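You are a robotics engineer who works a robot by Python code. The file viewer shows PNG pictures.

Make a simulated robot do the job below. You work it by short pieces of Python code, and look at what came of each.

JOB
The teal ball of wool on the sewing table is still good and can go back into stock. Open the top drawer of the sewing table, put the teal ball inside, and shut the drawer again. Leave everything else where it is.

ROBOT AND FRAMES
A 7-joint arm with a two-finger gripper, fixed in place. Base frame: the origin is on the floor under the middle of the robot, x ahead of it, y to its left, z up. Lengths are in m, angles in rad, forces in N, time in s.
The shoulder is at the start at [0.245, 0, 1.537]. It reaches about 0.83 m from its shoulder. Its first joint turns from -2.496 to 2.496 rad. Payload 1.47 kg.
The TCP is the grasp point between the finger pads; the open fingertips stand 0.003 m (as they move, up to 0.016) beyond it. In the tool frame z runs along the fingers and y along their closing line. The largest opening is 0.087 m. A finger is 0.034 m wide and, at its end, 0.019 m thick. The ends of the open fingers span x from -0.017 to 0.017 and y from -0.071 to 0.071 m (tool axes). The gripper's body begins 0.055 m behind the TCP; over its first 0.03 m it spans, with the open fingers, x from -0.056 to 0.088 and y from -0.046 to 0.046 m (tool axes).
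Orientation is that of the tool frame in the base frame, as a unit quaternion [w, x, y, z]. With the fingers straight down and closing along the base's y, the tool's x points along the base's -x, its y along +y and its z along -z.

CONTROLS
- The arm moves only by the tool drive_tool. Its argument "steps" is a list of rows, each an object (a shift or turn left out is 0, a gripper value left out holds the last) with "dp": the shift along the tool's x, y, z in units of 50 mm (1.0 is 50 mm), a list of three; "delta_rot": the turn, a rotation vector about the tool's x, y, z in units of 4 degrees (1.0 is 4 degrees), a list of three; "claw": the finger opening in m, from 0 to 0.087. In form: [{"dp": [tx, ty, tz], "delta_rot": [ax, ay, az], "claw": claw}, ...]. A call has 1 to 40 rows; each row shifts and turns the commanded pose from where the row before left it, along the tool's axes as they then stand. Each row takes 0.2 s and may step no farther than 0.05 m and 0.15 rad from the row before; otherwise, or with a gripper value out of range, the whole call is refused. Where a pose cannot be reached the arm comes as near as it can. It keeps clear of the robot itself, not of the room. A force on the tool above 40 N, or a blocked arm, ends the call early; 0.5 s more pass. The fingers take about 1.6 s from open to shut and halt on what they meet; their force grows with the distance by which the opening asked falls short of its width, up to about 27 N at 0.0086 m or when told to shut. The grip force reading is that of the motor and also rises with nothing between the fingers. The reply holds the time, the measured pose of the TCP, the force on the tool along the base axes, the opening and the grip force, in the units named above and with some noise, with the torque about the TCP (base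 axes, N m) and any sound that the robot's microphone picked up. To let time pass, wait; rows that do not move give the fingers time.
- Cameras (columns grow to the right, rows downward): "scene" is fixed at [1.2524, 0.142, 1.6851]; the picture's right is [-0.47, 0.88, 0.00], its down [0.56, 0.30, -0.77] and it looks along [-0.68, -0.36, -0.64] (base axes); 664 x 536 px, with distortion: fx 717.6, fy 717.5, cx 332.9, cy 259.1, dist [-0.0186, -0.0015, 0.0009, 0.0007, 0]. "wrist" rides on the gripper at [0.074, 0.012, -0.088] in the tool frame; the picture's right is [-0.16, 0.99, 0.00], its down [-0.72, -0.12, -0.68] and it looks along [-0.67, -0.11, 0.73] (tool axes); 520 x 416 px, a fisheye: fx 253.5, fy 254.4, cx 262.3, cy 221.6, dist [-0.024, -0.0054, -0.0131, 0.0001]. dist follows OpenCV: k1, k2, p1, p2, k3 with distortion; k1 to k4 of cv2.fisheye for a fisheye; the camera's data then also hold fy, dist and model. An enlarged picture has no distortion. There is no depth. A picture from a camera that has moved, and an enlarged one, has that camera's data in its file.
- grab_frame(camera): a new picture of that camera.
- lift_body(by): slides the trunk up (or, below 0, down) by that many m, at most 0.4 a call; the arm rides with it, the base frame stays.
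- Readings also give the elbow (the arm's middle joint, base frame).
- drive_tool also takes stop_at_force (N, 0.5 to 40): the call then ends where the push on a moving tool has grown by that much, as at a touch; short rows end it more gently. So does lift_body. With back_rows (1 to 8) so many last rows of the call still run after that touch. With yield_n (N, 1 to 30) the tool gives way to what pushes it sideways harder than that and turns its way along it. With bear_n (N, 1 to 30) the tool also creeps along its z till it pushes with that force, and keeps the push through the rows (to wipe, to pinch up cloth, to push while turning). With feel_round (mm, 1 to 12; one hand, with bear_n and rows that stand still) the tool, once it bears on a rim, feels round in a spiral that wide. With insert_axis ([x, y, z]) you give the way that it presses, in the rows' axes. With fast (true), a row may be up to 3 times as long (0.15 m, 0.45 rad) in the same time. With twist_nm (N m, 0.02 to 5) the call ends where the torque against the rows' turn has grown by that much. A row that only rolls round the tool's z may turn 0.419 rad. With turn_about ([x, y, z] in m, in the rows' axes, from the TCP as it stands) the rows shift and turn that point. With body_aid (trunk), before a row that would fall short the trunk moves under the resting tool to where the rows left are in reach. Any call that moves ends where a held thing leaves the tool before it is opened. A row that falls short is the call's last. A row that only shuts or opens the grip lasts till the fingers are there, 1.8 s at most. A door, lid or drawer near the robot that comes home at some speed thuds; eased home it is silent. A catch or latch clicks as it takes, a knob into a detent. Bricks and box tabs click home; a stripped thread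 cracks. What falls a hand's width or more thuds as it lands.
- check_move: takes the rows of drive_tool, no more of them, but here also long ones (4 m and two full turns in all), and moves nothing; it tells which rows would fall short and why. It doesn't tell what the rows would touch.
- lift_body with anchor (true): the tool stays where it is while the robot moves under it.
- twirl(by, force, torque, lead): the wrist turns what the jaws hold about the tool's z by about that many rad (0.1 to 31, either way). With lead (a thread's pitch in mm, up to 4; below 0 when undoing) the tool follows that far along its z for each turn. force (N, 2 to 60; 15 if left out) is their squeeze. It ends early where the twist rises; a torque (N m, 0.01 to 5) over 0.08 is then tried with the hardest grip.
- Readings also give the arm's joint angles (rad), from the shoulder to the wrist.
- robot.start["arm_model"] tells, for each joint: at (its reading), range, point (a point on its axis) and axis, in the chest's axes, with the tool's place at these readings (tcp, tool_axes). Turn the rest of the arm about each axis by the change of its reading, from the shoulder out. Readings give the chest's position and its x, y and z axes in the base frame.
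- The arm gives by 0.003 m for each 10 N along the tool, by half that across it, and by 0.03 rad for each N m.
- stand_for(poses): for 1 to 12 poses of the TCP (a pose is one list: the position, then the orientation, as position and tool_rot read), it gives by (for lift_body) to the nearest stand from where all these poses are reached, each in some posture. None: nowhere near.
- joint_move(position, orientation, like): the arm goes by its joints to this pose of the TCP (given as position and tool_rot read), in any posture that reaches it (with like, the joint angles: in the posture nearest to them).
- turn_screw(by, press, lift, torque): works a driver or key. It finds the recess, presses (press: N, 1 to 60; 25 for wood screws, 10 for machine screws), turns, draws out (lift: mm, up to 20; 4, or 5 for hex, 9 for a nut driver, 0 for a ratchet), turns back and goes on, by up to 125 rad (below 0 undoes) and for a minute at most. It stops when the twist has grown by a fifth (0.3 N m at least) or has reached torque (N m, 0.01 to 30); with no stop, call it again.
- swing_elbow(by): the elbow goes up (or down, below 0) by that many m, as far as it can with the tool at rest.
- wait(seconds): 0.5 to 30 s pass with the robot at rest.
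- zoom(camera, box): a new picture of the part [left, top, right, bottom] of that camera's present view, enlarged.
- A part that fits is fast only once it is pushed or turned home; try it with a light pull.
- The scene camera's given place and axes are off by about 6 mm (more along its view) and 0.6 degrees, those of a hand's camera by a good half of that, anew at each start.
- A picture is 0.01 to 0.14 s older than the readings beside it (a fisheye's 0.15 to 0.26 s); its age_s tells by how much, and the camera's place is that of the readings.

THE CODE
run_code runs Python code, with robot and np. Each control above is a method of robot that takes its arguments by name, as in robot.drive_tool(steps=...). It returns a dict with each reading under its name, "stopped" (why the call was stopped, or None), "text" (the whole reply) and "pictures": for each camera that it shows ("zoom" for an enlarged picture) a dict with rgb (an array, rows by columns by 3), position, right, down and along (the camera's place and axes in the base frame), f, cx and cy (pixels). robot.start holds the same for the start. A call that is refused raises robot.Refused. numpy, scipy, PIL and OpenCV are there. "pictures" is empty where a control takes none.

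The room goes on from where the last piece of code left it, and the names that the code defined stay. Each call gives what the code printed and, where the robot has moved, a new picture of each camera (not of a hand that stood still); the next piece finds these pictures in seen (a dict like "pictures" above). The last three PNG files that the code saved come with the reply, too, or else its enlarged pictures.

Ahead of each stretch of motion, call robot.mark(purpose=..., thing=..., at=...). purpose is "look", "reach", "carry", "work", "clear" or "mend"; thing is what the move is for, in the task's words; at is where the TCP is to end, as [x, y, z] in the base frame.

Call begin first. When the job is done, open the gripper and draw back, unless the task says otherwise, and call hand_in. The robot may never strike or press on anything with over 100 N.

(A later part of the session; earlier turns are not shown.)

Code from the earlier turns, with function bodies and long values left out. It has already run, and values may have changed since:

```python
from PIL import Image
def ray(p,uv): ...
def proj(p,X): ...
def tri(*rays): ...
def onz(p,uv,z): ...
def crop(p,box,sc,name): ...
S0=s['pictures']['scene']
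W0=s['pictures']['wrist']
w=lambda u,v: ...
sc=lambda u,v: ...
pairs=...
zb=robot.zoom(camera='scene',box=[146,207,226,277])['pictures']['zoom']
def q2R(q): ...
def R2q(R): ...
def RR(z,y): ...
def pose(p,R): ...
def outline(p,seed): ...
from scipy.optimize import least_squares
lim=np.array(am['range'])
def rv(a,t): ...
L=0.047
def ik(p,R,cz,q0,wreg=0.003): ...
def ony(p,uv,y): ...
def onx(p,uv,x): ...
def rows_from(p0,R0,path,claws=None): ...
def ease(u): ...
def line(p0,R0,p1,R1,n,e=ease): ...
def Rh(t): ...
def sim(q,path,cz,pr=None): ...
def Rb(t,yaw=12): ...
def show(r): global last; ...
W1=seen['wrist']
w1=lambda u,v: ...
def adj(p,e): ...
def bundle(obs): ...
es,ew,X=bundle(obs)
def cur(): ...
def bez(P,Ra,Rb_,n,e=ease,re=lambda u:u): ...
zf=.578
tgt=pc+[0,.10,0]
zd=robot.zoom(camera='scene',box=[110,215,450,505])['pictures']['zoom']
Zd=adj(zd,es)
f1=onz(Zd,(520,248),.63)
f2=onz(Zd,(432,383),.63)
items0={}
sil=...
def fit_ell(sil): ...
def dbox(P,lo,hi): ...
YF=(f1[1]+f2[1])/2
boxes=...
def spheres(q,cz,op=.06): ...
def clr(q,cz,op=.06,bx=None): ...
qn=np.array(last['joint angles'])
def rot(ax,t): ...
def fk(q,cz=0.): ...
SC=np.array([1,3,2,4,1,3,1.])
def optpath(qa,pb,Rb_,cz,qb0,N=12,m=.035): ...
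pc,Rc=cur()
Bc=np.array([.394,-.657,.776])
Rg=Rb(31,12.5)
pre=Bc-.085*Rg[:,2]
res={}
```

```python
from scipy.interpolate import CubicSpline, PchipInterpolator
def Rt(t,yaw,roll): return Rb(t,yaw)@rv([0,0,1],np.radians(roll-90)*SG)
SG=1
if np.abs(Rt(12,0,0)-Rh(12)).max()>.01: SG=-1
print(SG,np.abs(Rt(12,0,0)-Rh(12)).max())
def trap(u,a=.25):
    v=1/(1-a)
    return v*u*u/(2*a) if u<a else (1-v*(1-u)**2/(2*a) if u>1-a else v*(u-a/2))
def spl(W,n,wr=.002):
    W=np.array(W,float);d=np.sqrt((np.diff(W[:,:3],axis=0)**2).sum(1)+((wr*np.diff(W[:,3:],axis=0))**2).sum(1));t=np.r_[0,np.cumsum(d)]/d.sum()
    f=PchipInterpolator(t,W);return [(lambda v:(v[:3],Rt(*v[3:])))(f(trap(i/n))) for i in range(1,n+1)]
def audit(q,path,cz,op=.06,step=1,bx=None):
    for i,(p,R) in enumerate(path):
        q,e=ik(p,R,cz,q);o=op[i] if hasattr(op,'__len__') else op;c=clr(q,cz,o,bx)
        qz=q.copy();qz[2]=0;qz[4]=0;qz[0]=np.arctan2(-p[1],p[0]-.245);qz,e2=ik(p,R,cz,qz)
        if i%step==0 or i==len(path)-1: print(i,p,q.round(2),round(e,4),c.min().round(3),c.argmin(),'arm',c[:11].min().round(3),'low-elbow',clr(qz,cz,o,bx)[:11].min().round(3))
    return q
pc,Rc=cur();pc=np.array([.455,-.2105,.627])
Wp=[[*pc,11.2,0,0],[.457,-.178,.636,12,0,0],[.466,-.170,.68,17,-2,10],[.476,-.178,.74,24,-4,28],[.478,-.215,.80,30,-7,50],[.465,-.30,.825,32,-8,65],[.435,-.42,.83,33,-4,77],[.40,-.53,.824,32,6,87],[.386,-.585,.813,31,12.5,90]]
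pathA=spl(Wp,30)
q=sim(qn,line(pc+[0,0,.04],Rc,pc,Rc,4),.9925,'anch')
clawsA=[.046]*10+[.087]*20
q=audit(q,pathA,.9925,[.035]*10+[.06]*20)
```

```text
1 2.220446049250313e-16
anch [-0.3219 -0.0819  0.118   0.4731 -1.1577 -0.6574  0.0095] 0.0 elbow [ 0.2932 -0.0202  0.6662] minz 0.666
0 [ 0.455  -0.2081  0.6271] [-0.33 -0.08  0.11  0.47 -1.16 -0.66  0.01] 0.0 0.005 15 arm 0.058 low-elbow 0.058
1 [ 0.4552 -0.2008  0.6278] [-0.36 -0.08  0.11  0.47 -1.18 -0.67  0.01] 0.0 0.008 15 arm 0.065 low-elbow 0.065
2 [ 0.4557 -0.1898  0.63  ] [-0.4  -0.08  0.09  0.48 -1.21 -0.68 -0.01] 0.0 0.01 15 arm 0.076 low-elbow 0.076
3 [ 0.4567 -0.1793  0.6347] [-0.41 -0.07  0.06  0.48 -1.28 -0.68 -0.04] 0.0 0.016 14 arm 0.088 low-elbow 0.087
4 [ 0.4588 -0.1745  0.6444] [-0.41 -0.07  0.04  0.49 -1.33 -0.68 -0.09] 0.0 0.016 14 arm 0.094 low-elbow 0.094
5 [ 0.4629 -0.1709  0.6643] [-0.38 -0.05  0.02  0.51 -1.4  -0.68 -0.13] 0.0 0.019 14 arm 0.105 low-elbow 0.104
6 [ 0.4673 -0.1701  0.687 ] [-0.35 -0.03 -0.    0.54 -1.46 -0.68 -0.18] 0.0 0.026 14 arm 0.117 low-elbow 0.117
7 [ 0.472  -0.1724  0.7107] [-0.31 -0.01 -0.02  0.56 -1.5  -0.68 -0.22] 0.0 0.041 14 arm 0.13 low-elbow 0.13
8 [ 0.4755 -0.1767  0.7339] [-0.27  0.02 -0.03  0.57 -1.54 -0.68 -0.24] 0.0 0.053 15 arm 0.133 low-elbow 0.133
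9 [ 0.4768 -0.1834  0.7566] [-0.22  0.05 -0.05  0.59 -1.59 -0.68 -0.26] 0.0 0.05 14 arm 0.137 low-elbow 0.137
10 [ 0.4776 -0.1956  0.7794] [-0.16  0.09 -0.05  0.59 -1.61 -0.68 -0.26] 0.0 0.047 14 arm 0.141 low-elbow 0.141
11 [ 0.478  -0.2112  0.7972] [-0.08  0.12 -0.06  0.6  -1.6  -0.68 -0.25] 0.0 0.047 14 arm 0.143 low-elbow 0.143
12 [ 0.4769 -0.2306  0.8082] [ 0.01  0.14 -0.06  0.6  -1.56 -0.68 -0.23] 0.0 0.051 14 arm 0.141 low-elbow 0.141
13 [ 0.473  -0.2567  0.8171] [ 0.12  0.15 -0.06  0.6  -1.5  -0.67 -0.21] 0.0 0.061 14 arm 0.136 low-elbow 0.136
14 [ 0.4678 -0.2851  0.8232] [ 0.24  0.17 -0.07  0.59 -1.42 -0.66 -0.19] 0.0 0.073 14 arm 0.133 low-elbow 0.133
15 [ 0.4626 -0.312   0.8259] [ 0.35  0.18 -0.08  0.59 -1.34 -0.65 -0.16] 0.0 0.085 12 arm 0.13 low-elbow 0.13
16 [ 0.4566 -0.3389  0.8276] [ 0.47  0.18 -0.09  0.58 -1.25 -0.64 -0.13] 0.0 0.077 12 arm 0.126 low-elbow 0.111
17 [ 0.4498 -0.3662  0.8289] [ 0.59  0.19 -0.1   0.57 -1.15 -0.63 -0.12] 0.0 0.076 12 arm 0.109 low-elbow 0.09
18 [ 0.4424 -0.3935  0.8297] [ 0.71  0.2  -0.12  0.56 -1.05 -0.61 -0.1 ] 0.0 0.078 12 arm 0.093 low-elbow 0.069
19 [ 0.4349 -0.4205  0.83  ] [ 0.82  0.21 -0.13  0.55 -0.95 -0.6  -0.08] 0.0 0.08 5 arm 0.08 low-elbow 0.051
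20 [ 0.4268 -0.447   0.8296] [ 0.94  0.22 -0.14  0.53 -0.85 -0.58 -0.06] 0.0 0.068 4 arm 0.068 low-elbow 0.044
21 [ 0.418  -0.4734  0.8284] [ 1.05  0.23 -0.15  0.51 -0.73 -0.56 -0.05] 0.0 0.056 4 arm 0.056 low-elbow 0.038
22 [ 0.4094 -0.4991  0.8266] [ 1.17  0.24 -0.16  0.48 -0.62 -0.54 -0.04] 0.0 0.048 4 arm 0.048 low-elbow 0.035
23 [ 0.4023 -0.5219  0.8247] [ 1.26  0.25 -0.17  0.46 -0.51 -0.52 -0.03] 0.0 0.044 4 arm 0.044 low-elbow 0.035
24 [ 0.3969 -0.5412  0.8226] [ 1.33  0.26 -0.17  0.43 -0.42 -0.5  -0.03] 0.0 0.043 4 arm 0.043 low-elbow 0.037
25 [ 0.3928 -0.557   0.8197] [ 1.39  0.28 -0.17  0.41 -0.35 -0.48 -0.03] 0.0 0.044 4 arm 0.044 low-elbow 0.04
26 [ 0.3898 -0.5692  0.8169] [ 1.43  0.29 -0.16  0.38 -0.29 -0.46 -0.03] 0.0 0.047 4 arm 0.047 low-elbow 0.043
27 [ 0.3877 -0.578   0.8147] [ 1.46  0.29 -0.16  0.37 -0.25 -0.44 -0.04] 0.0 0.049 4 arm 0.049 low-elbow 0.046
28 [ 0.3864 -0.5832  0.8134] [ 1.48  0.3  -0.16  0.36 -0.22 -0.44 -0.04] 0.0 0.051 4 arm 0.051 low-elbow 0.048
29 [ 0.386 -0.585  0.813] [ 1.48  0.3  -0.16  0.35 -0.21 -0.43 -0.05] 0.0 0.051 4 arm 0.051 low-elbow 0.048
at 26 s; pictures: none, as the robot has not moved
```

```python
robot.mark(purpose='clear',thing='handle of the top drawer',at=pc.tolist())
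r=show(robot.drive_tool(steps=[{'claw':0.046}]))
robot.mark(purpose='reach',thing='teal ball of wool',at=[.386,-.585,.813])
r=show(robot.lift_body(by=0.04,anchor=True))
pc,Rc=cur()
Wp[0][:3]=pc;Wp[1][1]=-.174;Wp[2][1]=-.166;Wp[3][1]=-.176
pathA=spl(Wp,30)
rows=rows_from(pc,Rc,pathA,clawsA)
print(max(np.linalg.norm(x['delta_rot']) for x in rows)*np.radians(4))
c=robot.check_move(steps=rows);print(c['text'])
if r['stopped'] is None and 'every row' in c['text']:
    r=show(robot.drive_tool(steps=rows))
    zq=robot.zoom(camera='scene',box=[146,170,296,290])['pictures']['zoom']
```

```text
t: 27.8
position: [0.4556, -0.2111, 0.6272]
tool_rot: [0.001, 0.0, 0.773, -0.634]
contact_force: [0.1, -0.3, 0.1]
mean force: [-0.56, -0.31, -0.39]
moment: [-0.02, -0.03, 0.0]
grip_width: 0.0476
finger_force: 4.0
joint angles: [-0.29, -0.086, 0.134, 0.524, -1.197, -0.675, -0.176]
elbow: [0.2973, -0.0231, 0.6349]
joints allow a turn about the tool's z of: [3.142, -2.793]
trunk travel left (down, up): [-0.328, 0.912]
chest position: [-0.0002, -0.0009, 0.9526]
chest axes: [[1.0, 0.0, 0.0], [0.0, 1.0, 0.0], [0.0, 0.0, 1.0]]
t: 29.0
position: [0.4551, -0.2109, 0.6271]
tool_rot: [-0.003, -0.001, 0.775, -0.632]
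contact_force: [0.1, -0.7, 0.2]
moment: [0.02, -0.01, 0.02]
grip_width: 0.0476
finger_force: 3.8
joint angles: [-0.284, -0.077, 0.091, 0.473, -1.206, -0.641, -0.019]
elbow: [0.2951, -0.0108, 0.6638]
trunk travel left (down, up): [-0.368, 0.872]
chest position: [-0.0007, 0.001, 0.9932]
chest axes: [[1.0, 0.0, 0.0001], [0.0, 1.0, 0.0], [-0.0001, 0.0, 1.0]]
0.1547991694386801
every row is in reach
Traceback (most recent call last):
  File "code21", line 12, in <module>
    r=show(robot.drive_tool(steps=rows))
           ~~~~~~~~~~~~~~~~^^^^^^^^^^^^
Refused: row 11 steps farther than a row can; nothing moved
at 29 s; pictures: scene, wrist
```

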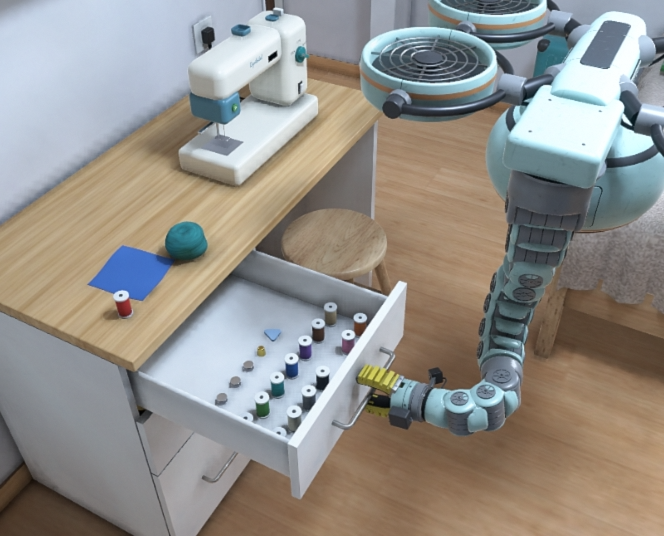

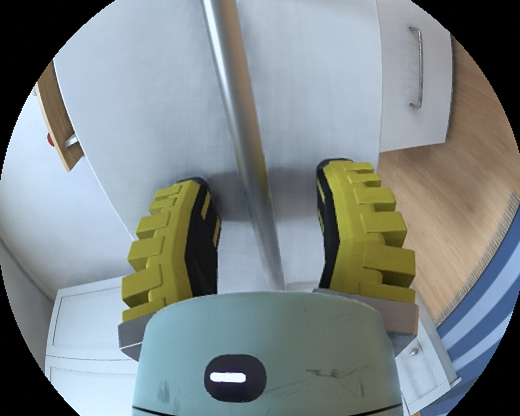

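```python
def go(path,claws=None,start=None,**kw):
    p,R=start or cur();rows=rows_from(p,R,path,claws)
    mr=max(np.linalg.norm(x['delta_rot']) for x in rows)*np.radians(4);assert mr<.149,mr
    c=robot.check_move(steps=rows);print(c['text']);assert 'every row' in c['text']
    return show(robot.drive_tool(steps=rows,**kw))
robot.mark(purpose='reach',thing='teal ball of wool',at=[.386,-.585,.813])
pathA=spl(Wp,33)
r=go(pathA,[None]*11+[.087]*22)
zq=robot.zoom(camera='scene',box=[146,170,296,290])['pictures']['zoom']
```

```text
every row is in reach
t: 36.0
position: [0.3857, -0.5844, 0.8127]
tool_rot: [0.386, 0.545, 0.679, -0.306]
contact_force: [-0.7, 0.4, 0.7]
moment: [0.03, 0.0, -0.03]
grip_width: 0.087
finger_force: 0.1
joint angles: [1.81, 0.297, -0.436, 0.298, -0.527, -0.387, -0.094]
elbow: [0.3276, -0.2646, 0.8497]
joints allow a turn about the tool's z of: [2.967, -1.396]
trunk travel left (down, up): [-0.368, 0.872]
chest position: [0.0, -0.0002, 0.9952]
chest axes: [[1.0, 0.0, -0.0001], [0.0, 1.0, -0.0001], [0.0001, 0.0001, 1.0]]
at 36 s; pictures: scene, wrist, 056_zoom.png
```

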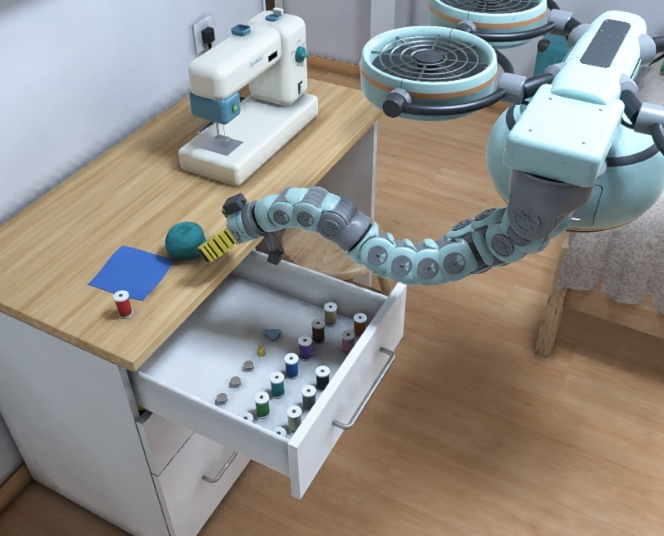

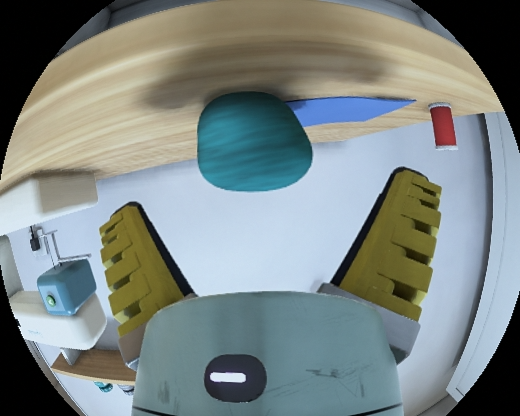

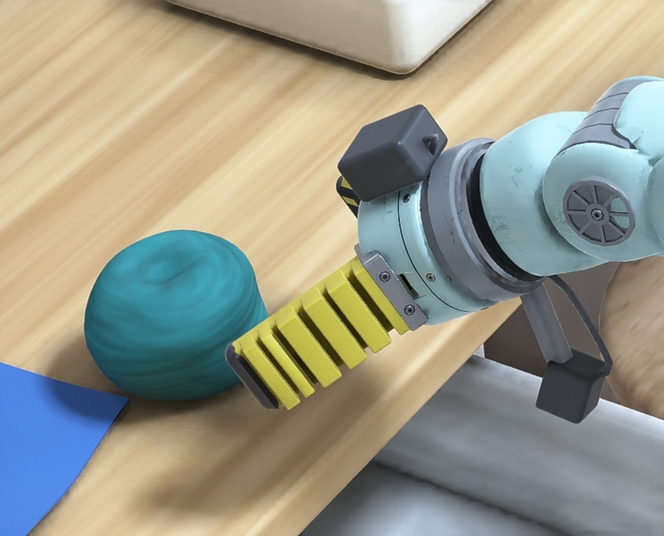

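```python
W3=seen['wrist'];A3=adj(W3,ew)
c=outline(W3,(255,140)).astype(float);cen=c.mean(0);c+=.5*(c-cen)/np.linalg.norm(c-cen,axis=1)[:,None]
print(c.min(0),c.max(0))
sil3=[ray(A3,x) for x in c[np.linspace(0,len(c)-1,80).astype(int)]]
print(fit_ell(sil+sil3))
v=Bc-A3['position'];D=np.linalg.norm(v);v/=D
P=np.array([o+d*D/(d@v) for o,d in sil3]);h=Rg[:,1]
print(A3['position'],v,h,((P-Bc)@h).min(),((P-Bc)@h).max(),P[:,2].min(),P[:,2].max())
print(np.c_[(P-Bc)@h,P[:,2]][::4])
print('spool top',proj(A3,X['spool top']),'cloth',proj(A3,X['cloth c']))
print(tri(ray(A3,(416,99)),ray(adj(S0,es),pairs['cloth c'][0])))
print('cloth corner near ball',onz(adj(zb,es),(250,402),.745))
print('cam box',[tri(ray(adj(zq,es),uv),(A3['position']+[0,.012,0],np.array([0,0,1.]))) for uv in [(570,388),(560,412)]])
crop(W3,(170,60,470,220),3,'w.png')
```

```text
[197.5  91.5] [311.4993 191.5   ]
(array([ 0.3946, -0.6561,  0.7749,  0.0407,  0.0423,  0.0376,  0.2324]), np.float64(0.0022500924954938083))
[ 0.3762 -0.4749  0.7956] [ 0.0966 -0.9896 -0.1066] [0.9763 0.2164 0.    ] -0.0381727559035099 0.045475948192221435 0.7353613510150098 0.8104155552583218
[[ 0.0035  0.7359]
 [-0.008   0.7357]
 [-0.0202  0.739 ]
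 [-0.0304  0.7486]
 [-0.0343  0.76  ]
 [-0.0362  0.7718]
 [-0.0382  0.7834]
 [-0.033   0.7971]
 [-0.0222  0.8042]
 [-0.0107  0.8075]
 [ 0.0008  0.8099]
 [ 0.0128  0.81  ]
 [ 0.025   0.8086]
 [ 0.0379  0.8018]
 [ 0.0447  0.7897]
 [ 0.044   0.7776]
 [ 0.0396  0.7651]
 [ 0.0339  0.7525]
 [ 0.0244  0.7423]
 [ 0.0134  0.738 ]]
spool top [444.469 149.085] cloth [415.5294 101.4754]
(array([ 0.5494, -0.6477,  0.7419]), [0.0010811824299187468, 0.0010811824299186454])
cloth corner near ball [ 0.4253 -0.6659  0.745 ]
cam box [(array([ 0.3745, -0.4605,  0.7932]), [0.0029779049445559065, 0.002977904944555897]), (array([ 0.376 , -0.4626,  0.7799]), [0.00039084145238428266, 0.0003908414523841016])]
at 36 s; pictures: w.png
```

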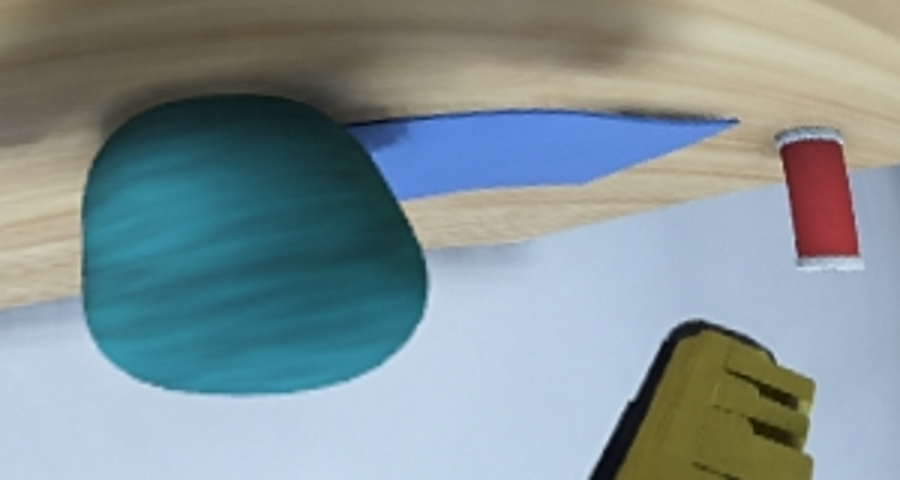

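```python
G=np.array([.3965,-.657,.777])
robot.mark(purpose='reach',thing='teal ball of wool',at=G.tolist())
pc,Rc=cur()
r=go(bez([pc,G-.045*Rg[:,2],G],Rc,Rg,10))
Wg=robot.grab_frame(camera='wrist')['pictures']['wrist'];Image.fromarray(Wg['rgb']).save('w.png')
zq=robot.zoom(camera='scene',box=[126,170,276,290])['pictures']['zoom'];Image.fromarray(zq['rgb']).save('g.png')
```

```text
every row is in reach
t: 38.5
position: [0.3971, -0.6564, 0.779]
tool_rot: [0.384, 0.545, 0.679, -0.307]
contact_force: [-0.3, 0.3, 0.4]
moment: [-0.02, -0.04, -0.02]
grip_width: 0.087
finger_force: 0.1
joint angles: [1.686, 0.497, -0.237, 0.002, -0.29, -0.166, 0.298]
elbow: [0.3052, -0.3288, 0.9059]
joints allow a turn about the tool's z of: [3.316, -3.316]
trunk travel left (down, up): [-0.368, 0.872]
chest position: [-0.0006, 0.0007, 0.9923]
chest axes: [[1.0, 0.0, 0.0], [0.0, 1.0, 0.0], [0.0, 0.0, 1.0]]
at 38 s; pictures: scene, wrist, w.png, g.png
```

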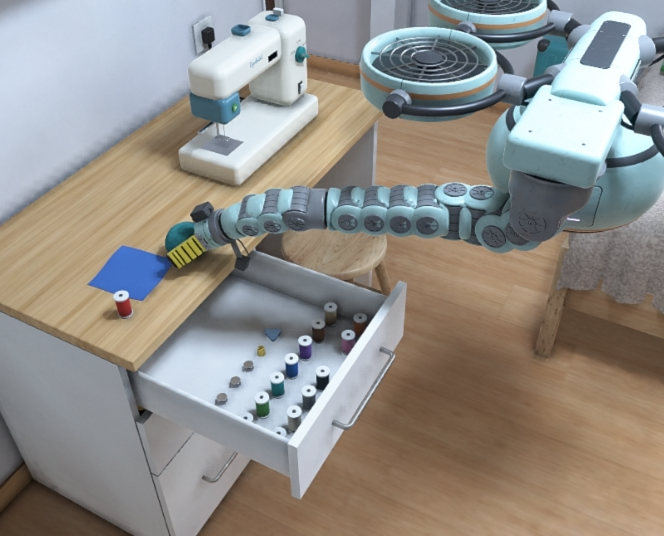

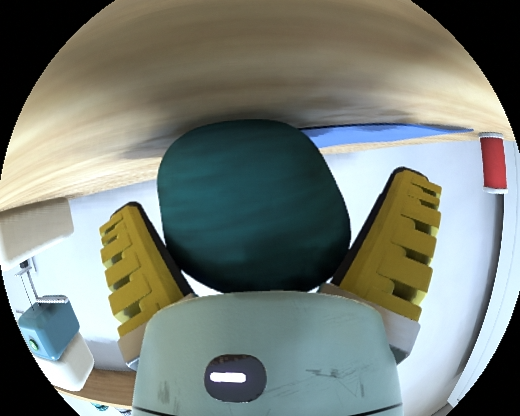

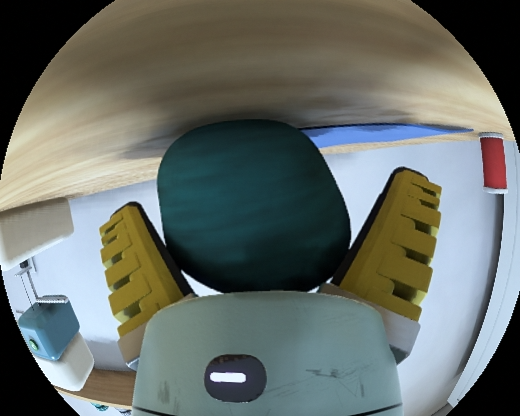

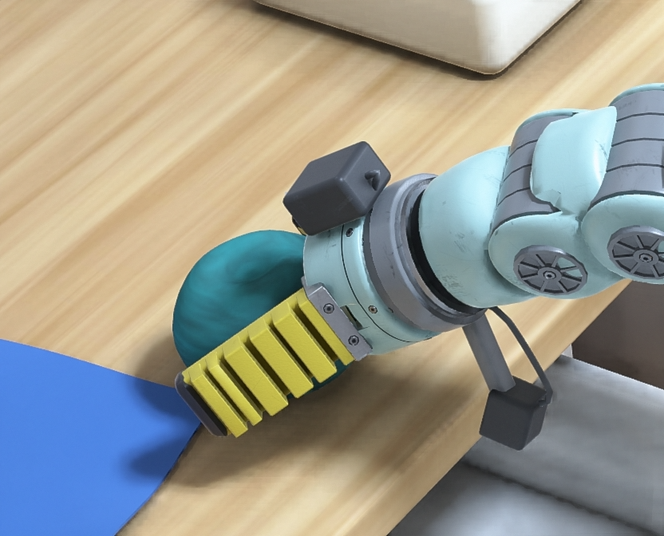

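```python
robot.mark(purpose='reach',thing='teal ball of wool',at=G.tolist())
r=show(robot.drive_tool(steps=[{'claw':0.045}]))
zq=robot.zoom(camera='scene',box=[126,170,276,290])['pictures']['zoom']
```

```text
t: 39.9
position: [0.3965, -0.6576, 0.7791]
tool_rot: [0.384, 0.546, 0.678, -0.308]
contact_force: [-0.7, -0.2, 1.4]
mean force: [-0.27, 0.43, 0.94]
moment: [0.02, 0.03, 0.0]
grip_width: 0.0509
finger_force: 16.3
joint angles: [1.686, 0.499, -0.236, 0.0, -0.288, -0.166, 0.298]
elbow: [0.303, -0.3309, 0.9062]
joints allow a turn about the tool's z of: [3.316, -3.316]
trunk travel left (down, up): [-0.368, 0.872]
chest position: [-0.0006, 0.0006, 0.9923]
chest axes: [[1.0, 0.0, 0.0], [0.0, 1.0, -0.0002], [0.0, 0.0002, 1.0]]
at 40 s; pictures: scene, wrist, 064_zoom.png
```

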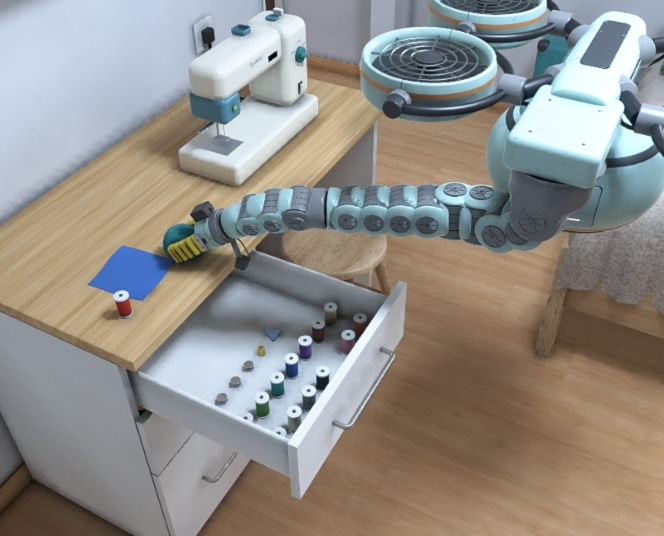

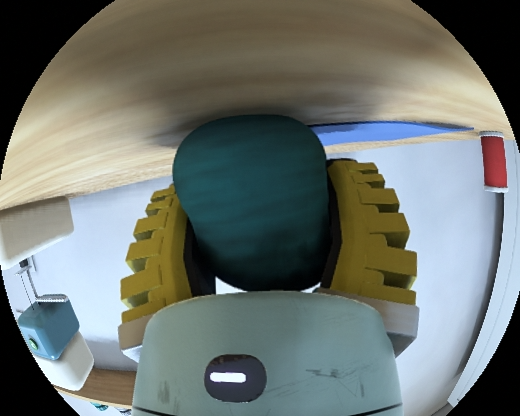

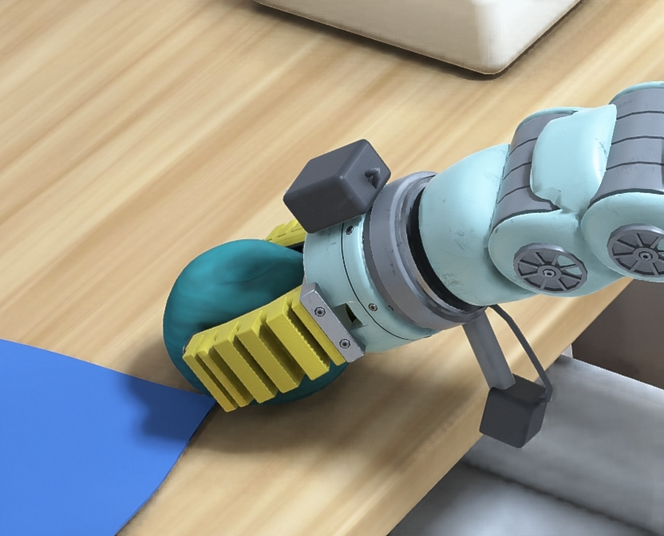

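```python
print([onz(A3,uv,.742) for uv in [(140,19),(260,1),(400,14)]])
print([onz(adj(W1,ew),w1(*uv),.741) for uv in [(212,320),(283,525),(400,770)]])
print([onz(adj(W1,ew),w1(*uv),.714) for uv in [(350,350),(450,620)]])
print([onz(adj(zq,es),uv,.716) for uv in [(392,535),(470,447)]])
pc,Rc=cur()
Wb=[[*pc,31,12.5,90],[.392,-.640,.805,32,12.5,90],[.378,-.575,.82,40,12.5,90],[.362,-.51,.795,51,12,90],[.353,-.495,.735,57,11,90],[.35,-.507,.675,58,11,90],[.35,-.528,.643,58,11,90],[.35,-.532,.624,58,11,90]]
pathB=spl(Wb,28)
bx2=[boxes[0],boxes[2],boxes[3],([.245,-.6,.57],[.257,YF,.676]),([.27,-.396,.57],[.64,YF,.627]),([.25,-.66,.56],[.66,YF,.578])]
q=audit(np.array(last['joint angles']),pathB,.9925,.035,2,bx2)
print([round(float(dbox(p+.004*R[:,2],*boxes[3]))-.043,3) for p,R in pathB])
print(robot.check_move(steps=rows_from(pc,Rc,pathB))['text'])
```

```text
[array([ 0.3553, -0.5376,  0.742 ]), array([ 0.3917, -0.5382,  0.742 ]), array([ 0.4406, -0.5322,  0.742 ])]
[array([ 0.3605, -0.578 ,  0.741 ]), array([ 0.4146, -0.5755,  0.741 ]), array([ 0.4893, -0.5809,  0.741 ])]
[array([ 0.3836, -0.59  ,  0.714 ]), array([ 0.4613, -0.594 ,  0.714 ])]
[array([ 0.4401, -0.5626,  0.716 ]), array([ 0.3736, -0.5654,  0.716 ])]
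0 [ 0.3963 -0.6571  0.7803] [ 1.7   0.5  -0.25  0.   -0.29 -0.17  0.3 ] 0.0 0.011 12 arm 0.052 low-elbow 0.052
2 [ 0.3951 -0.6523  0.7901] [ 1.79  0.5  -0.31  0.01 -0.33 -0.19  0.34] 0.0 0.021 12 arm 0.062 low-elbow 0.062
4 [ 0.3922 -0.6408  0.8045] [ 1.94  0.5  -0.41  0.02 -0.36 -0.21  0.38] 0.0 0.04 12 arm 0.079 low-elbow 0.079
6 [ 0.3868 -0.6162  0.814 ] [ 2.15  0.51 -0.55  0.03 -0.38 -0.26  0.42] 0.0 0.055 15 arm 0.098 low-elbow 0.081
8 [ 0.3796 -0.5821  0.8198] [ 2.22  0.4  -0.63  0.15 -0.56 -0.38  0.2 ] 0.0003 0.061 15 arm 0.12 low-elbow 0.07
10 [ 0.3721 -0.5485  0.8158] [ 2.05  0.31 -0.63  0.27 -0.74 -0.48 -0.07] 0.0001 0.058 15 arm 0.101 low-elbow 0.062
12 [ 0.3646 -0.5175  0.8019] [ 1.93  0.28 -0.63  0.34 -0.87 -0.54 -0.21] 0.0 0.056 15 arm 0.098 low-elbow 0.056
14 [ 0.3586 -0.503   0.7802] [ 1.91  0.26 -0.63  0.35 -0.92 -0.56 -0.25] 0.0 0.049 15 arm 0.093 low-elbow 0.047
16 [ 0.3538 -0.4954  0.7444] [ 1.9   0.23 -0.61  0.35 -0.92 -0.55 -0.26] 0.0 0.043 15 arm 0.081 low-elbow 0.033
18 [ 0.3513 -0.4975  0.7103] [ 1.91  0.22 -0.58  0.33 -0.86 -0.52 -0.24] 0.0 0.04 15 arm 0.067 low-elbow 0.022
20 [ 0.35   -0.5064  0.677 ] [ 1.94  0.22 -0.52  0.3  -0.76 -0.49 -0.19] 0.0 0.038 15 arm 0.053 low-elbow 0.015
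22 [ 0.35   -0.5228  0.6526] [ 1.94  0.24 -0.46  0.25 -0.62 -0.45 -0.1 ] 0.0 0.026 13 arm 0.043 low-elbow 0.015
24 [ 0.35   -0.5302  0.635 ] [ 1.92  0.26 -0.41  0.22 -0.54 -0.42 -0.05] 0.0 0.017 13 arm 0.038 low-elbow 0.015
26 [ 0.35   -0.5319  0.6253] [ 1.91  0.26 -0.39  0.21 -0.51 -0.41 -0.03] 0.0 0.015 13 arm 0.036 low-elbow 0.014
27 [ 0.35  -0.532  0.624] [ 1.91  0.26 -0.39  0.21 -0.51 -0.4  -0.03] 0.0 0.015 13 arm 0.035 low-elbow 0.013
[-0.009, -0.005, 0.001, 0.009, 0.015, 0.02, 0.025, 0.028, 0.03, 0.03, 0.027, 0.025, 0.025, 0.024, 0.021, 0.019, 0.019, 0.02, 0.018, 0.018, 0.023, 0.027, 0.031, 0.037, 0.044, 0.049, 0.053, 0.054]
every row is in reach
at 40 s; pictures: scene, wrist
```

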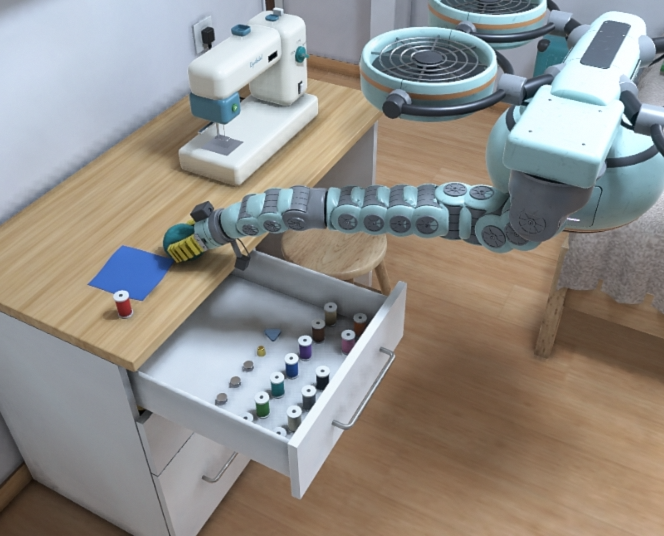

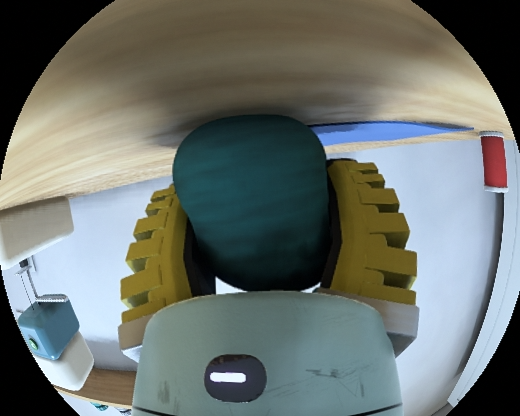

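```python
robot.mark(purpose='carry',thing='teal ball of wool',at=[.35,-.536,.622])
Wb=[[*pc,31,12.5,90],[.392,-.640,.805,32,12.5,90],[.378,-.575,.82,40,12.5,90],[.362,-.512,.795,51,12,90],[.353,-.498,.735,57,11,90],[.35,-.510,.675,58,11,90],[.35,-.528,.642,58,11,90]]
r=go(spl(Wb,24))
zq=robot.zoom(camera='scene',box=[180,195,380,355])['pictures']['zoom']
```

```text
every row is in reach
t: 45.0
position: [0.3506, -0.5279, 0.6411]
tool_rot: [0.213, 0.61, 0.742, -0.178]
contact_force: [-0.4, -0.6, -0.3]
moment: [-0.01, -0.04, -0.02]
grip_width: 0.0501
finger_force: 13.9
joint angles: [1.908, 0.255, -0.414, 0.236, -0.555, -0.429, -0.066]
elbow: [0.3064, -0.2598, 0.8021]
joints allow a turn about the tool's z of: [2.967, -1.571]
trunk travel left (down, up): [-0.368, 0.872]
chest position: [-0.0006, 0.0007, 0.9922]
chest axes: [[1.0, 0.0, 0.0], [0.0, 1.0, 0.0], [0.0, 0.0, 1.0]]
at 45 s; pictures: scene, wrist, 070_zoom.png
```

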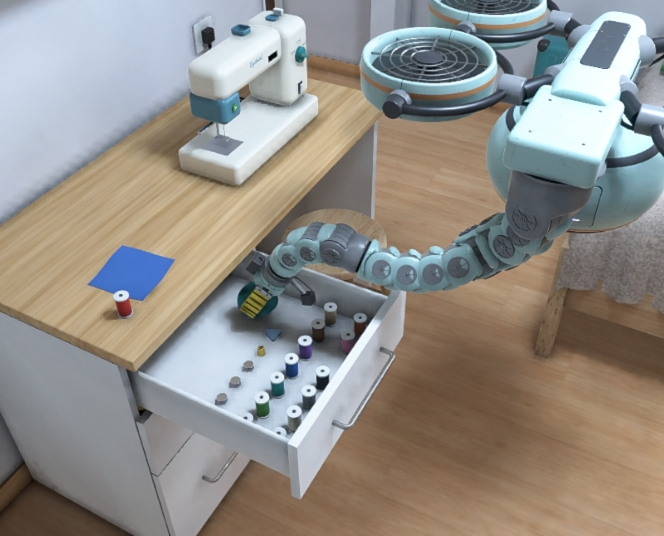

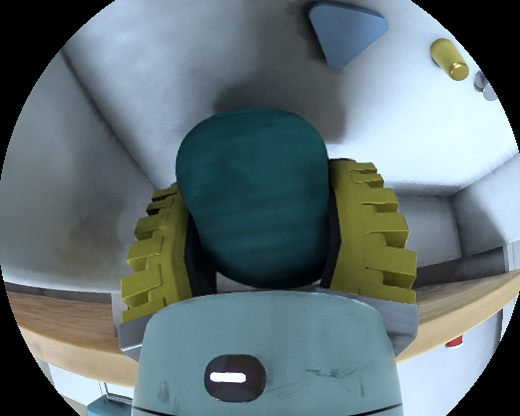

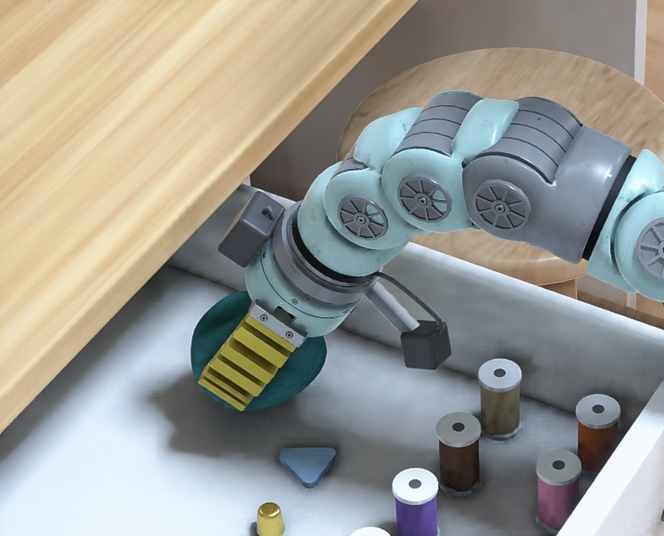

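```python
W4=seen['wrist'];A4=adj(W4,ew);Zq=adj(zq,es)
for k,a,b in [('chalk rear',(337,67),(279,450)),('chalk r',(387,24),(310,483)),('chalk l',(311,8),(335,450)),('thimble top',(459,72),(269,510))]:
    print(k,tri(ray(A4,a),ray(Zq,b)))
print('wall',onz(A4,(66,55),.578),onz(A4,(115,140),.578),'back',onz(A4,(400,196),.578),onz(A4,(450,196),.578))
c=outline(zq,(205,330)).astype(float)
P=np.array([onx(Zq,x,.35) for x in c]);print(P.min(0),P.max(0))
pc,Rc=cur()
for uv in [(255,108),(270,288)]:
    o,d=ray(A4,uv);t=(pc-o)@d;print(o+t*d-pc)
print('box front',onx(Zq,(220,251),.365),onx(Zq,(257,191),.335))
```

```text
chalk rear (array([ 0.3865, -0.4898,  0.5887]), [0.0008043730853277068, 0.0008043730853277193])
chalk r (array([ 0.4004, -0.4591,  0.5876]), [0.0004194924249457287, 0.00041949242494569727])
chalk l (array([ 0.3689, -0.4596,  0.5882]), [0.00035669381518683855, 0.00035669381518682684])
thimble top (array([ 0.4401, -0.4632,  0.5985]), [9.877216654727605e-05, 9.877216654725535e-05])
wall [ 0.2636 -0.4682  0.578 ] [ 0.2602 -0.5483  0.578 ] back [ 0.5493 -0.6851  0.578 ] [ 0.6573 -0.6862  0.578 ]
[ 0.35   -0.5812  0.5804] [ 0.35  -0.528  0.68 ]
[-0.0004  0.0296 -0.034 ]
[0.0026 0.0002 0.0328]
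box front [ 0.365  -0.5359  0.7229] [ 0.335  -0.5255  0.7528]
at 45 s; pictures: none, as the robot has not moved
```

```python
robot.mark(purpose='carry',thing='teal ball of wool',at=[.35,-.538,.623])
pc,Rc=cur()
r=go(line(pc,Rc,[.35,-.538,.623],Rc,5,lambda u:u),stop_at_force=4)
zq=robot.zoom(camera='scene',box=[180,195,380,355])['pictures']['zoom']
```

```text
every row is in reach
t: 46.5
position: [0.3509, -0.5388, 0.623]
tool_rot: [0.213, 0.61, 0.742, -0.178]
contact_force: [0.2, 0.3, 2.5]
moment: [0.01, -0.01, 0.02]
grip_width: 0.0505
finger_force: 14.2
joint angles: [1.916, 0.281, -0.384, 0.187, -0.492, -0.389, 0.0]
elbow: [0.2985, -0.2691, 0.8004]
joints allow a turn about the tool's z of: [2.967, -0.873]
trunk travel left (down, up): [-0.368, 0.872]
chest position: [-0.0004, 0.0007, 0.9922]
chest axes: [[1.0, 0.0, 0.0002], [0.0, 1.0, 0.0], [-0.0002, 0.0, 1.0]]
at 47 s; pictures: scene, wrist, 074_zoom.png
```

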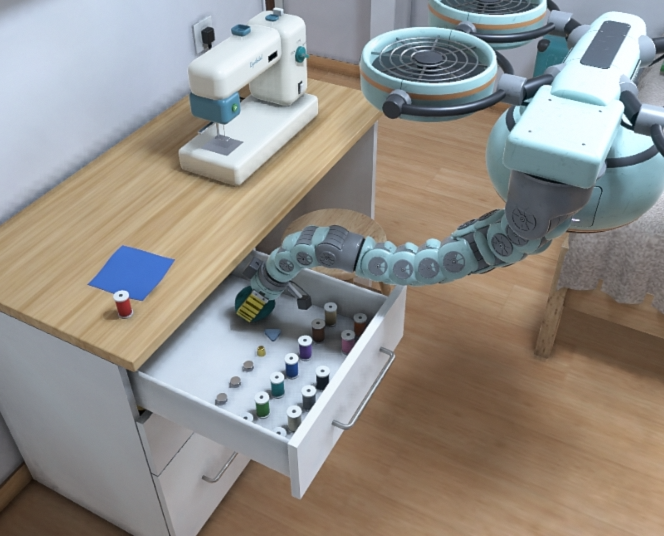

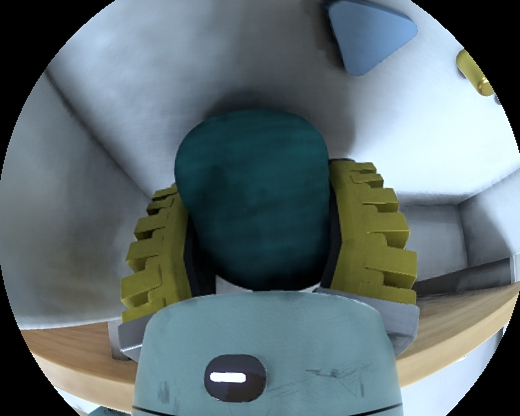

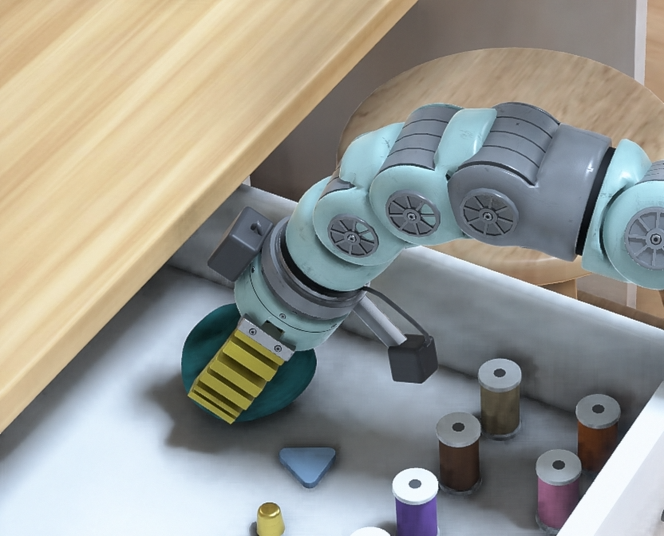

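```python
robot.mark(purpose='clear',thing='teal ball of wool',at=[.35,-.538,.623])
r=show(robot.drive_tool(steps=[{'claw':0.087}]))
zq=robot.zoom(camera='scene',box=[180,195,380,355])['pictures']['zoom']
pc,Rc=cur()
Wc=[[*pc,58,11,90],[.348,-.505,.685,57,11,90],[.365,-.46,.76,48,6,86],[.42,-.38,.812,37,-4,75],[.465,-.29,.82,32,-8,64],[.478,-.213,.797,30,-7,50],[.476,-.174,.74,26,-4,28],[.466,-.162,.685,22,-2,10],[.457,-.168,.646,20,0,0],[.456,-.200,.630,20,0,0]]
pathC=spl(Wc,40)
q=audit(np.array(last['joint angles']),pathC,.9925,[.06]*12+[.035]*28,2,bx2)
q=audit(q,line(pathC[-1][0],pathC[-1][1],[.455,-.56,.63],pathC[-1][1],8),.9925,.02,1,[boxes[3]])
print(robot.check_move(steps=rows_from(pc,Rc,spl(Wc,30)+line(pathC[-1][0],pathC[-1][1],[.455,-.565,.63],pathC[-1][1],10,lambda u:u)))['text'])
```

```text
t: 47.7
position: [0.35, -0.5385, 0.6232]
tool_rot: [0.213, 0.61, 0.742, -0.178]
contact_force: [-0.5, 0.6, 0.2]
mean force: [0.21, 0.34, 1.37]
moment: [0.01, 0.0, -0.01]
grip_width: 0.087
finger_force: 0.0
joint angles: [1.916, 0.281, -0.382, 0.185, -0.49, -0.386, 0.003]
elbow: [0.2985, -0.2691, 0.8004]
joints allow a turn about the tool's z of: [2.967, -0.873]
trunk travel left (down, up): [-0.368, 0.872]
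chest position: [-0.0005, 0.0007, 0.9921]
chest axes: [[1.0, 0.0, 0.0001], [0.0, 1.0, 0.0], [-0.0001, 0.0, 1.0]]
0 [ 0.3499 -0.538   0.6243] [ 1.92  0.28 -0.39  0.19 -0.49 -0.39  0.  ] 0.0 0.009 13 arm 0.038 low-elbow 0.017
2 [ 0.3492 -0.5336  0.6327] [ 1.95  0.27 -0.42  0.2  -0.54 -0.41 -0.03] 0.0 0.013 15 arm 0.041 low-elbow 0.016
4 [ 0.3484 -0.5247  0.6493] [ 1.97  0.25 -0.47  0.24 -0.63 -0.44 -0.08] 0.0 0.012 15 arm 0.044 low-elbow 0.014
6 [ 0.348  -0.5113  0.6738] [ 1.98  0.22 -0.53  0.28 -0.75 -0.47 -0.18] 0.0 0.012 15 arm 0.053 low-elbow 0.015
8 [ 0.3497 -0.4936  0.7063] [ 1.92  0.19 -0.61  0.34 -0.93 -0.5  -0.29] 0.0 0.03 15 arm 0.07 low-elbow 0.017
10 [ 0.3592 -0.4718  0.7451] [ 1.68  0.18 -0.63  0.44 -1.09 -0.51 -0.41] 0.0 0.064 15 arm 0.091 low-elbow 0.024
12 [ 0.3735 -0.4452  0.7745] [ 1.4   0.18 -0.63  0.51 -1.25 -0.49 -0.47] 0.0 0.075 12 arm 0.113 low-elbow 0.036
14 [ 0.3969 -0.4135  0.7988] [ 1.11  0.19 -0.61  0.55 -1.44 -0.47 -0.44] 0.0 0.069 12 arm 0.131 low-elbow 0.058
16 [ 0.4209 -0.3785  0.8122] [ 0.86  0.19 -0.58  0.58 -1.61 -0.45 -0.36] 0.0 0.068 12 arm 0.126 low-elbow 0.08
18 [ 0.4438 -0.3395  0.8174] [ 0.63  0.19 -0.54  0.58 -1.77 -0.44 -0.26] 0.0 0.071 12 arm 0.124 low-elbow 0.109
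20 [ 0.4628 -0.2978  0.8199] [ 0.43  0.18 -0.51  0.58 -1.92 -0.45 -0.17] 0.0 0.085 14 arm 0.127 low-elbow 0.127
22 [ 0.473  -0.2537  0.8142] [ 0.23  0.17 -0.5   0.59 -2.04 -0.46 -0.15] 0.0 0.069 14 arm 0.135 low-elbow 0.135
24 [ 0.478  -0.214   0.7976] [ 0.06  0.14 -0.49  0.59 -2.12 -0.47 -0.13] 0.0 0.056 14 arm 0.142 low-elbow 0.142
26 [ 0.4773 -0.1879  0.7693] [-0.05  0.09 -0.49  0.58 -2.14 -0.47 -0.16] 0.0 0.051 14 arm 0.141 low-elbow 0.141
28 [ 0.4754 -0.1716  0.7329] [-0.09  0.04 -0.5   0.57 -2.13 -0.46 -0.18] 0.0 0.055 15 arm 0.137 low-elbow 0.137
30 [ 0.4684 -0.1627  0.6961] [-0.08 -0.01 -0.48  0.54 -2.11 -0.45 -0.18] 0.0 0.04 14 arm 0.131 low-elbow 0.131
32 [ 0.4605 -0.1638  0.6628] [-0.02 -0.05 -0.46  0.51 -2.07 -0.44 -0.2 ] 0.0 0.029 14 arm 0.112 low-elbow 0.112
34 [ 0.4567 -0.1707  0.6423] [ 0.05 -0.07 -0.43  0.49 -2.02 -0.42 -0.19] 0.0 0.023 14 arm 0.098 low-elbow 0.097
36 [ 0.4561 -0.1874  0.6335] [ 0.14 -0.07 -0.41  0.49 -1.97 -0.4  -0.2 ] 0.0 0.012 14 arm 0.079 low-elbow 0.079
38 [ 0.456  -0.1986  0.6303] [ 0.19 -0.07 -0.39  0.48 -1.93 -0.39 -0.21] 0.0 0.008 14 arm 0.067 low-elbow 0.067
39 [ 0.456 -0.2    0.63 ] [ 0.2  -0.07 -0.39  0.48 -1.93 -0.39 -0.21] 0.0 0.007 14 arm 0.066 low-elbow 0.066
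0 [ 0.456  -0.2155  0.63  ] [ 0.27 -0.07 -0.38  0.49 -1.88 -0.37 -0.26] 0.0 0.331 15 arm 0.413 low-elbow 0.413
1 [ 0.4558 -0.2562  0.63  ] [ 0.45 -0.06 -0.34  0.48 -1.75 -0.33 -0.37] 0.0 0.291 15 arm 0.373 low-elbow 0.373
2 [ 0.4557 -0.3139  0.63  ] [ 0.7  -0.03 -0.3   0.46 -1.57 -0.28 -0.51] 0.0 0.235 15 arm 0.316 low-elbow 0.315
3 [ 0.4555 -0.38    0.63  ] [ 0.93  0.02 -0.25  0.41 -1.39 -0.25 -0.62] 0.0 0.171 15 arm 0.25 low-elbow 0.25
4 [ 0.4553 -0.4461  0.63  ] [ 1.09  0.09 -0.2   0.34 -1.28 -0.23 -0.61] 0.0 0.111 15 arm 0.185 low-elbow 0.185
5 [ 0.4552 -0.5038  0.63  ] [ 1.15  0.17 -0.14  0.26 -1.25 -0.22 -0.47] 0.0001 0.065 15 arm 0.128 low-elbow 0.128
6 [ 0.455  -0.5445  0.63  ] [ 1.13  0.24 -0.08  0.17 -1.29 -0.19 -0.26] 0.0001 0.034 17 arm 0.089 low-elbow 0.089
7 [ 0.455 -0.56   0.63 ] [ 1.1   0.27 -0.05  0.13 -1.36 -0.18 -0.11] 0.0001 0.023 17 arm 0.075 low-elbow 0.075
every row is in reach
at 48 s; pictures: scene, wrist, 077_zoom.png
```

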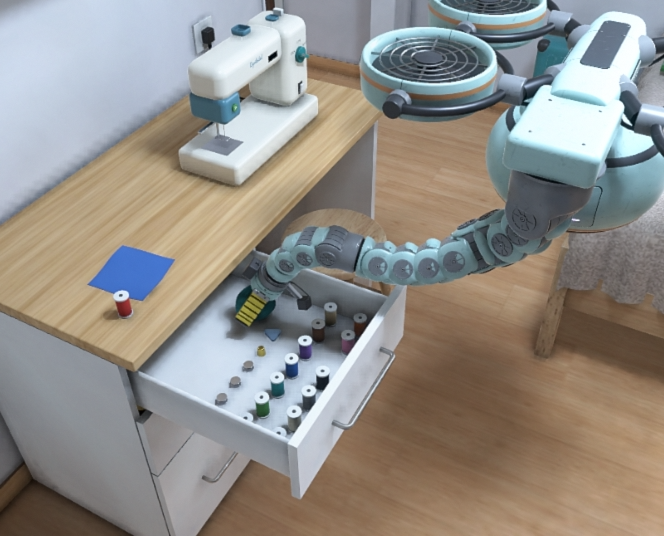

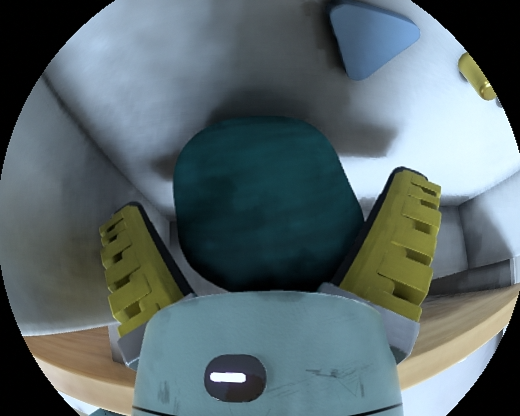

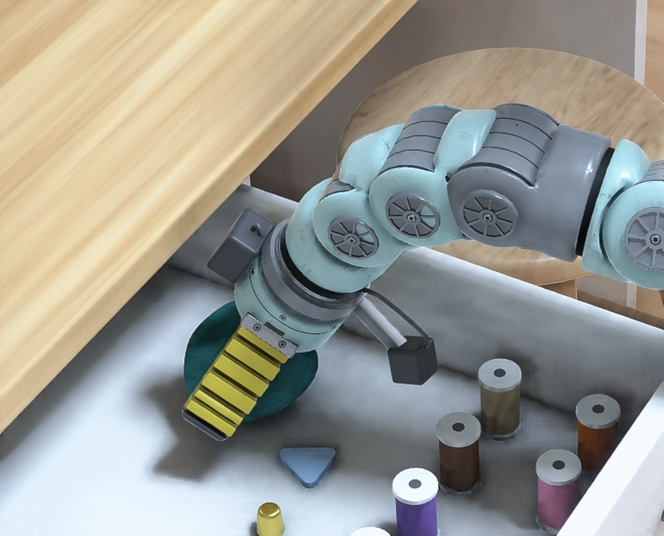

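```python
pc,Rc=cur()
Wc=[[*pc,58,11,90],[.351,-.505,.685,57,11,90],[.368,-.46,.755,48,6,90],[.42,-.38,.797,37,-2,90],[.46,-.29,.795,30,-6,90],[.472,-.212,.768,26,-6,90],[.465,-.186,.715,21,-3,90],[.457,-.200,.674,17,0,90]]
pathC=spl(Wc,32)
q=audit(np.array(last['joint angles']),pathC,.9925,[.06]*12+[.035]*8+[.005]*12,2,bx2)
push=line(pathC[-1][0],pathC[-1][1],[.457,-.575,.674],pathC[-1][1],8,lambda u:u)
q=audit(q,push,.9925,.005,2,[boxes[3]])
print(robot.check_move(steps=rows_from(pc,Rc,pathC+push))['text'])
```

```text
0 [ 0.35   -0.5378  0.6245] [ 1.92  0.28 -0.39  0.19 -0.49 -0.39  0.  ] 0.0 0.009 13 arm 0.038 low-elbow 0.017
2 [ 0.35   -0.5325  0.635 ] [ 1.95  0.27 -0.42  0.21 -0.55 -0.41 -0.03] 0.0 0.013 15 arm 0.041 low-elbow 0.016
4 [ 0.3503 -0.5216  0.6556] [ 1.97  0.24 -0.48  0.25 -0.66 -0.44 -0.1 ] 0.0 0.014 15 arm 0.046 low-elbow 0.015
6 [ 0.351  -0.5048  0.6854] [ 1.96  0.21 -0.56  0.3  -0.82 -0.48 -0.21] 0.0 0.018 15 arm 0.058 low-elbow 0.016
8 [ 0.3571 -0.4829  0.7247] [ 1.81  0.18 -0.63  0.39 -1.02 -0.5  -0.32] 0.0 0.048 15 arm 0.081 low-elbow 0.02
10 [ 0.3692 -0.4575  0.7572] [ 1.53  0.18 -0.63  0.48 -1.17 -0.49 -0.37] 0.0 0.076 12 arm 0.1 low-elbow 0.03
12 [ 0.3899 -0.4255  0.7815] [ 1.23  0.18 -0.62  0.54 -1.35 -0.47 -0.32] 0.0 0.064 12 arm 0.125 low-elbow 0.044
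14 [ 0.4148 -0.3891  0.7963] [ 0.94  0.18 -0.6   0.58 -1.51 -0.44 -0.18] 0.0 0.056 12 arm 0.115 low-elbow 0.065
16 [ 0.4361 -0.3498  0.7967] [ 0.68  0.16 -0.56  0.59 -1.65 -0.41  0.01] 0.0 0.048 12 arm 0.104 low-elbow 0.09
18 [ 0.455  -0.3071  0.7957] [ 0.45  0.14 -0.52  0.6  -1.81 -0.41  0.24] 0.0 0.057 12 arm 0.1 low-elbow 0.1
20 [ 0.4657 -0.2622  0.7906] [ 0.23  0.12 -0.49  0.6  -1.94 -0.43  0.43] 0.0 0.061 15 arm 0.107 low-elbow 0.107
22 [ 0.4718 -0.2185  0.7727] [ 0.05  0.09 -0.47  0.59 -2.04 -0.45  0.66] 0.0 0.045 14 arm 0.119 low-elbow 0.119
24 [ 0.4689 -0.1924  0.74  ] [-0.05  0.03 -0.45  0.57 -2.06 -0.46  0.89] 0.0 0.035 14 arm 0.121 low-elbow 0.121
26 [ 0.4636 -0.1866  0.7069] [-0.05 -0.02 -0.42  0.55 -2.01 -0.45  1.07] 0.0 0.033 14 arm 0.116 low-elbow 0.116
28 [ 0.4596 -0.1931  0.6859] [ 0.   -0.04 -0.4   0.54 -1.97 -0.43  1.17] 0.0 0.026 14 arm 0.098 low-elbow 0.098
30 [ 0.4573 -0.1991  0.6753] [ 0.05 -0.06 -0.38  0.53 -1.94 -0.42  1.22] 0.0 0.02 14 arm 0.086 low-elbow 0.086
31 [ 0.457 -0.2    0.674] [ 0.05 -0.06 -0.38  0.53 -1.93 -0.42  1.22] 0.0 0.02 15 arm 0.084 low-elbow 0.084
0 [ 0.457  -0.2469  0.674 ] [ 0.27 -0.05 -0.34  0.53 -1.77 -0.36  1.1 ] 0.0 0.303 14 arm 0.382 low-elbow 0.382
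2 [ 0.457  -0.3406  0.674 ] [ 0.7  -0.01 -0.27  0.49 -1.45 -0.29  0.88] 0.0 0.21 14 arm 0.288 low-elbow 0.288
4 [ 0.457  -0.4344  0.674 ] [ 1.    0.07 -0.21  0.4  -1.22 -0.26  0.81] 0.0 0.119 14 arm 0.195 low-elbow 0.195
6 [ 0.457  -0.5281  0.674 ] [ 1.14  0.19 -0.13  0.27 -1.16 -0.22  1.  ] 0.0001 0.035 15 arm 0.101 low-elbow 0.101
7 [ 0.457 -0.575  0.674] [ 1.12  0.28 -0.06  0.16 -1.24 -0.19  1.28] 0.0002 0.015 17 arm 0.054 low-elbow 0.054
every row is in reach
at 48 s; pictures: scene, wrist
```

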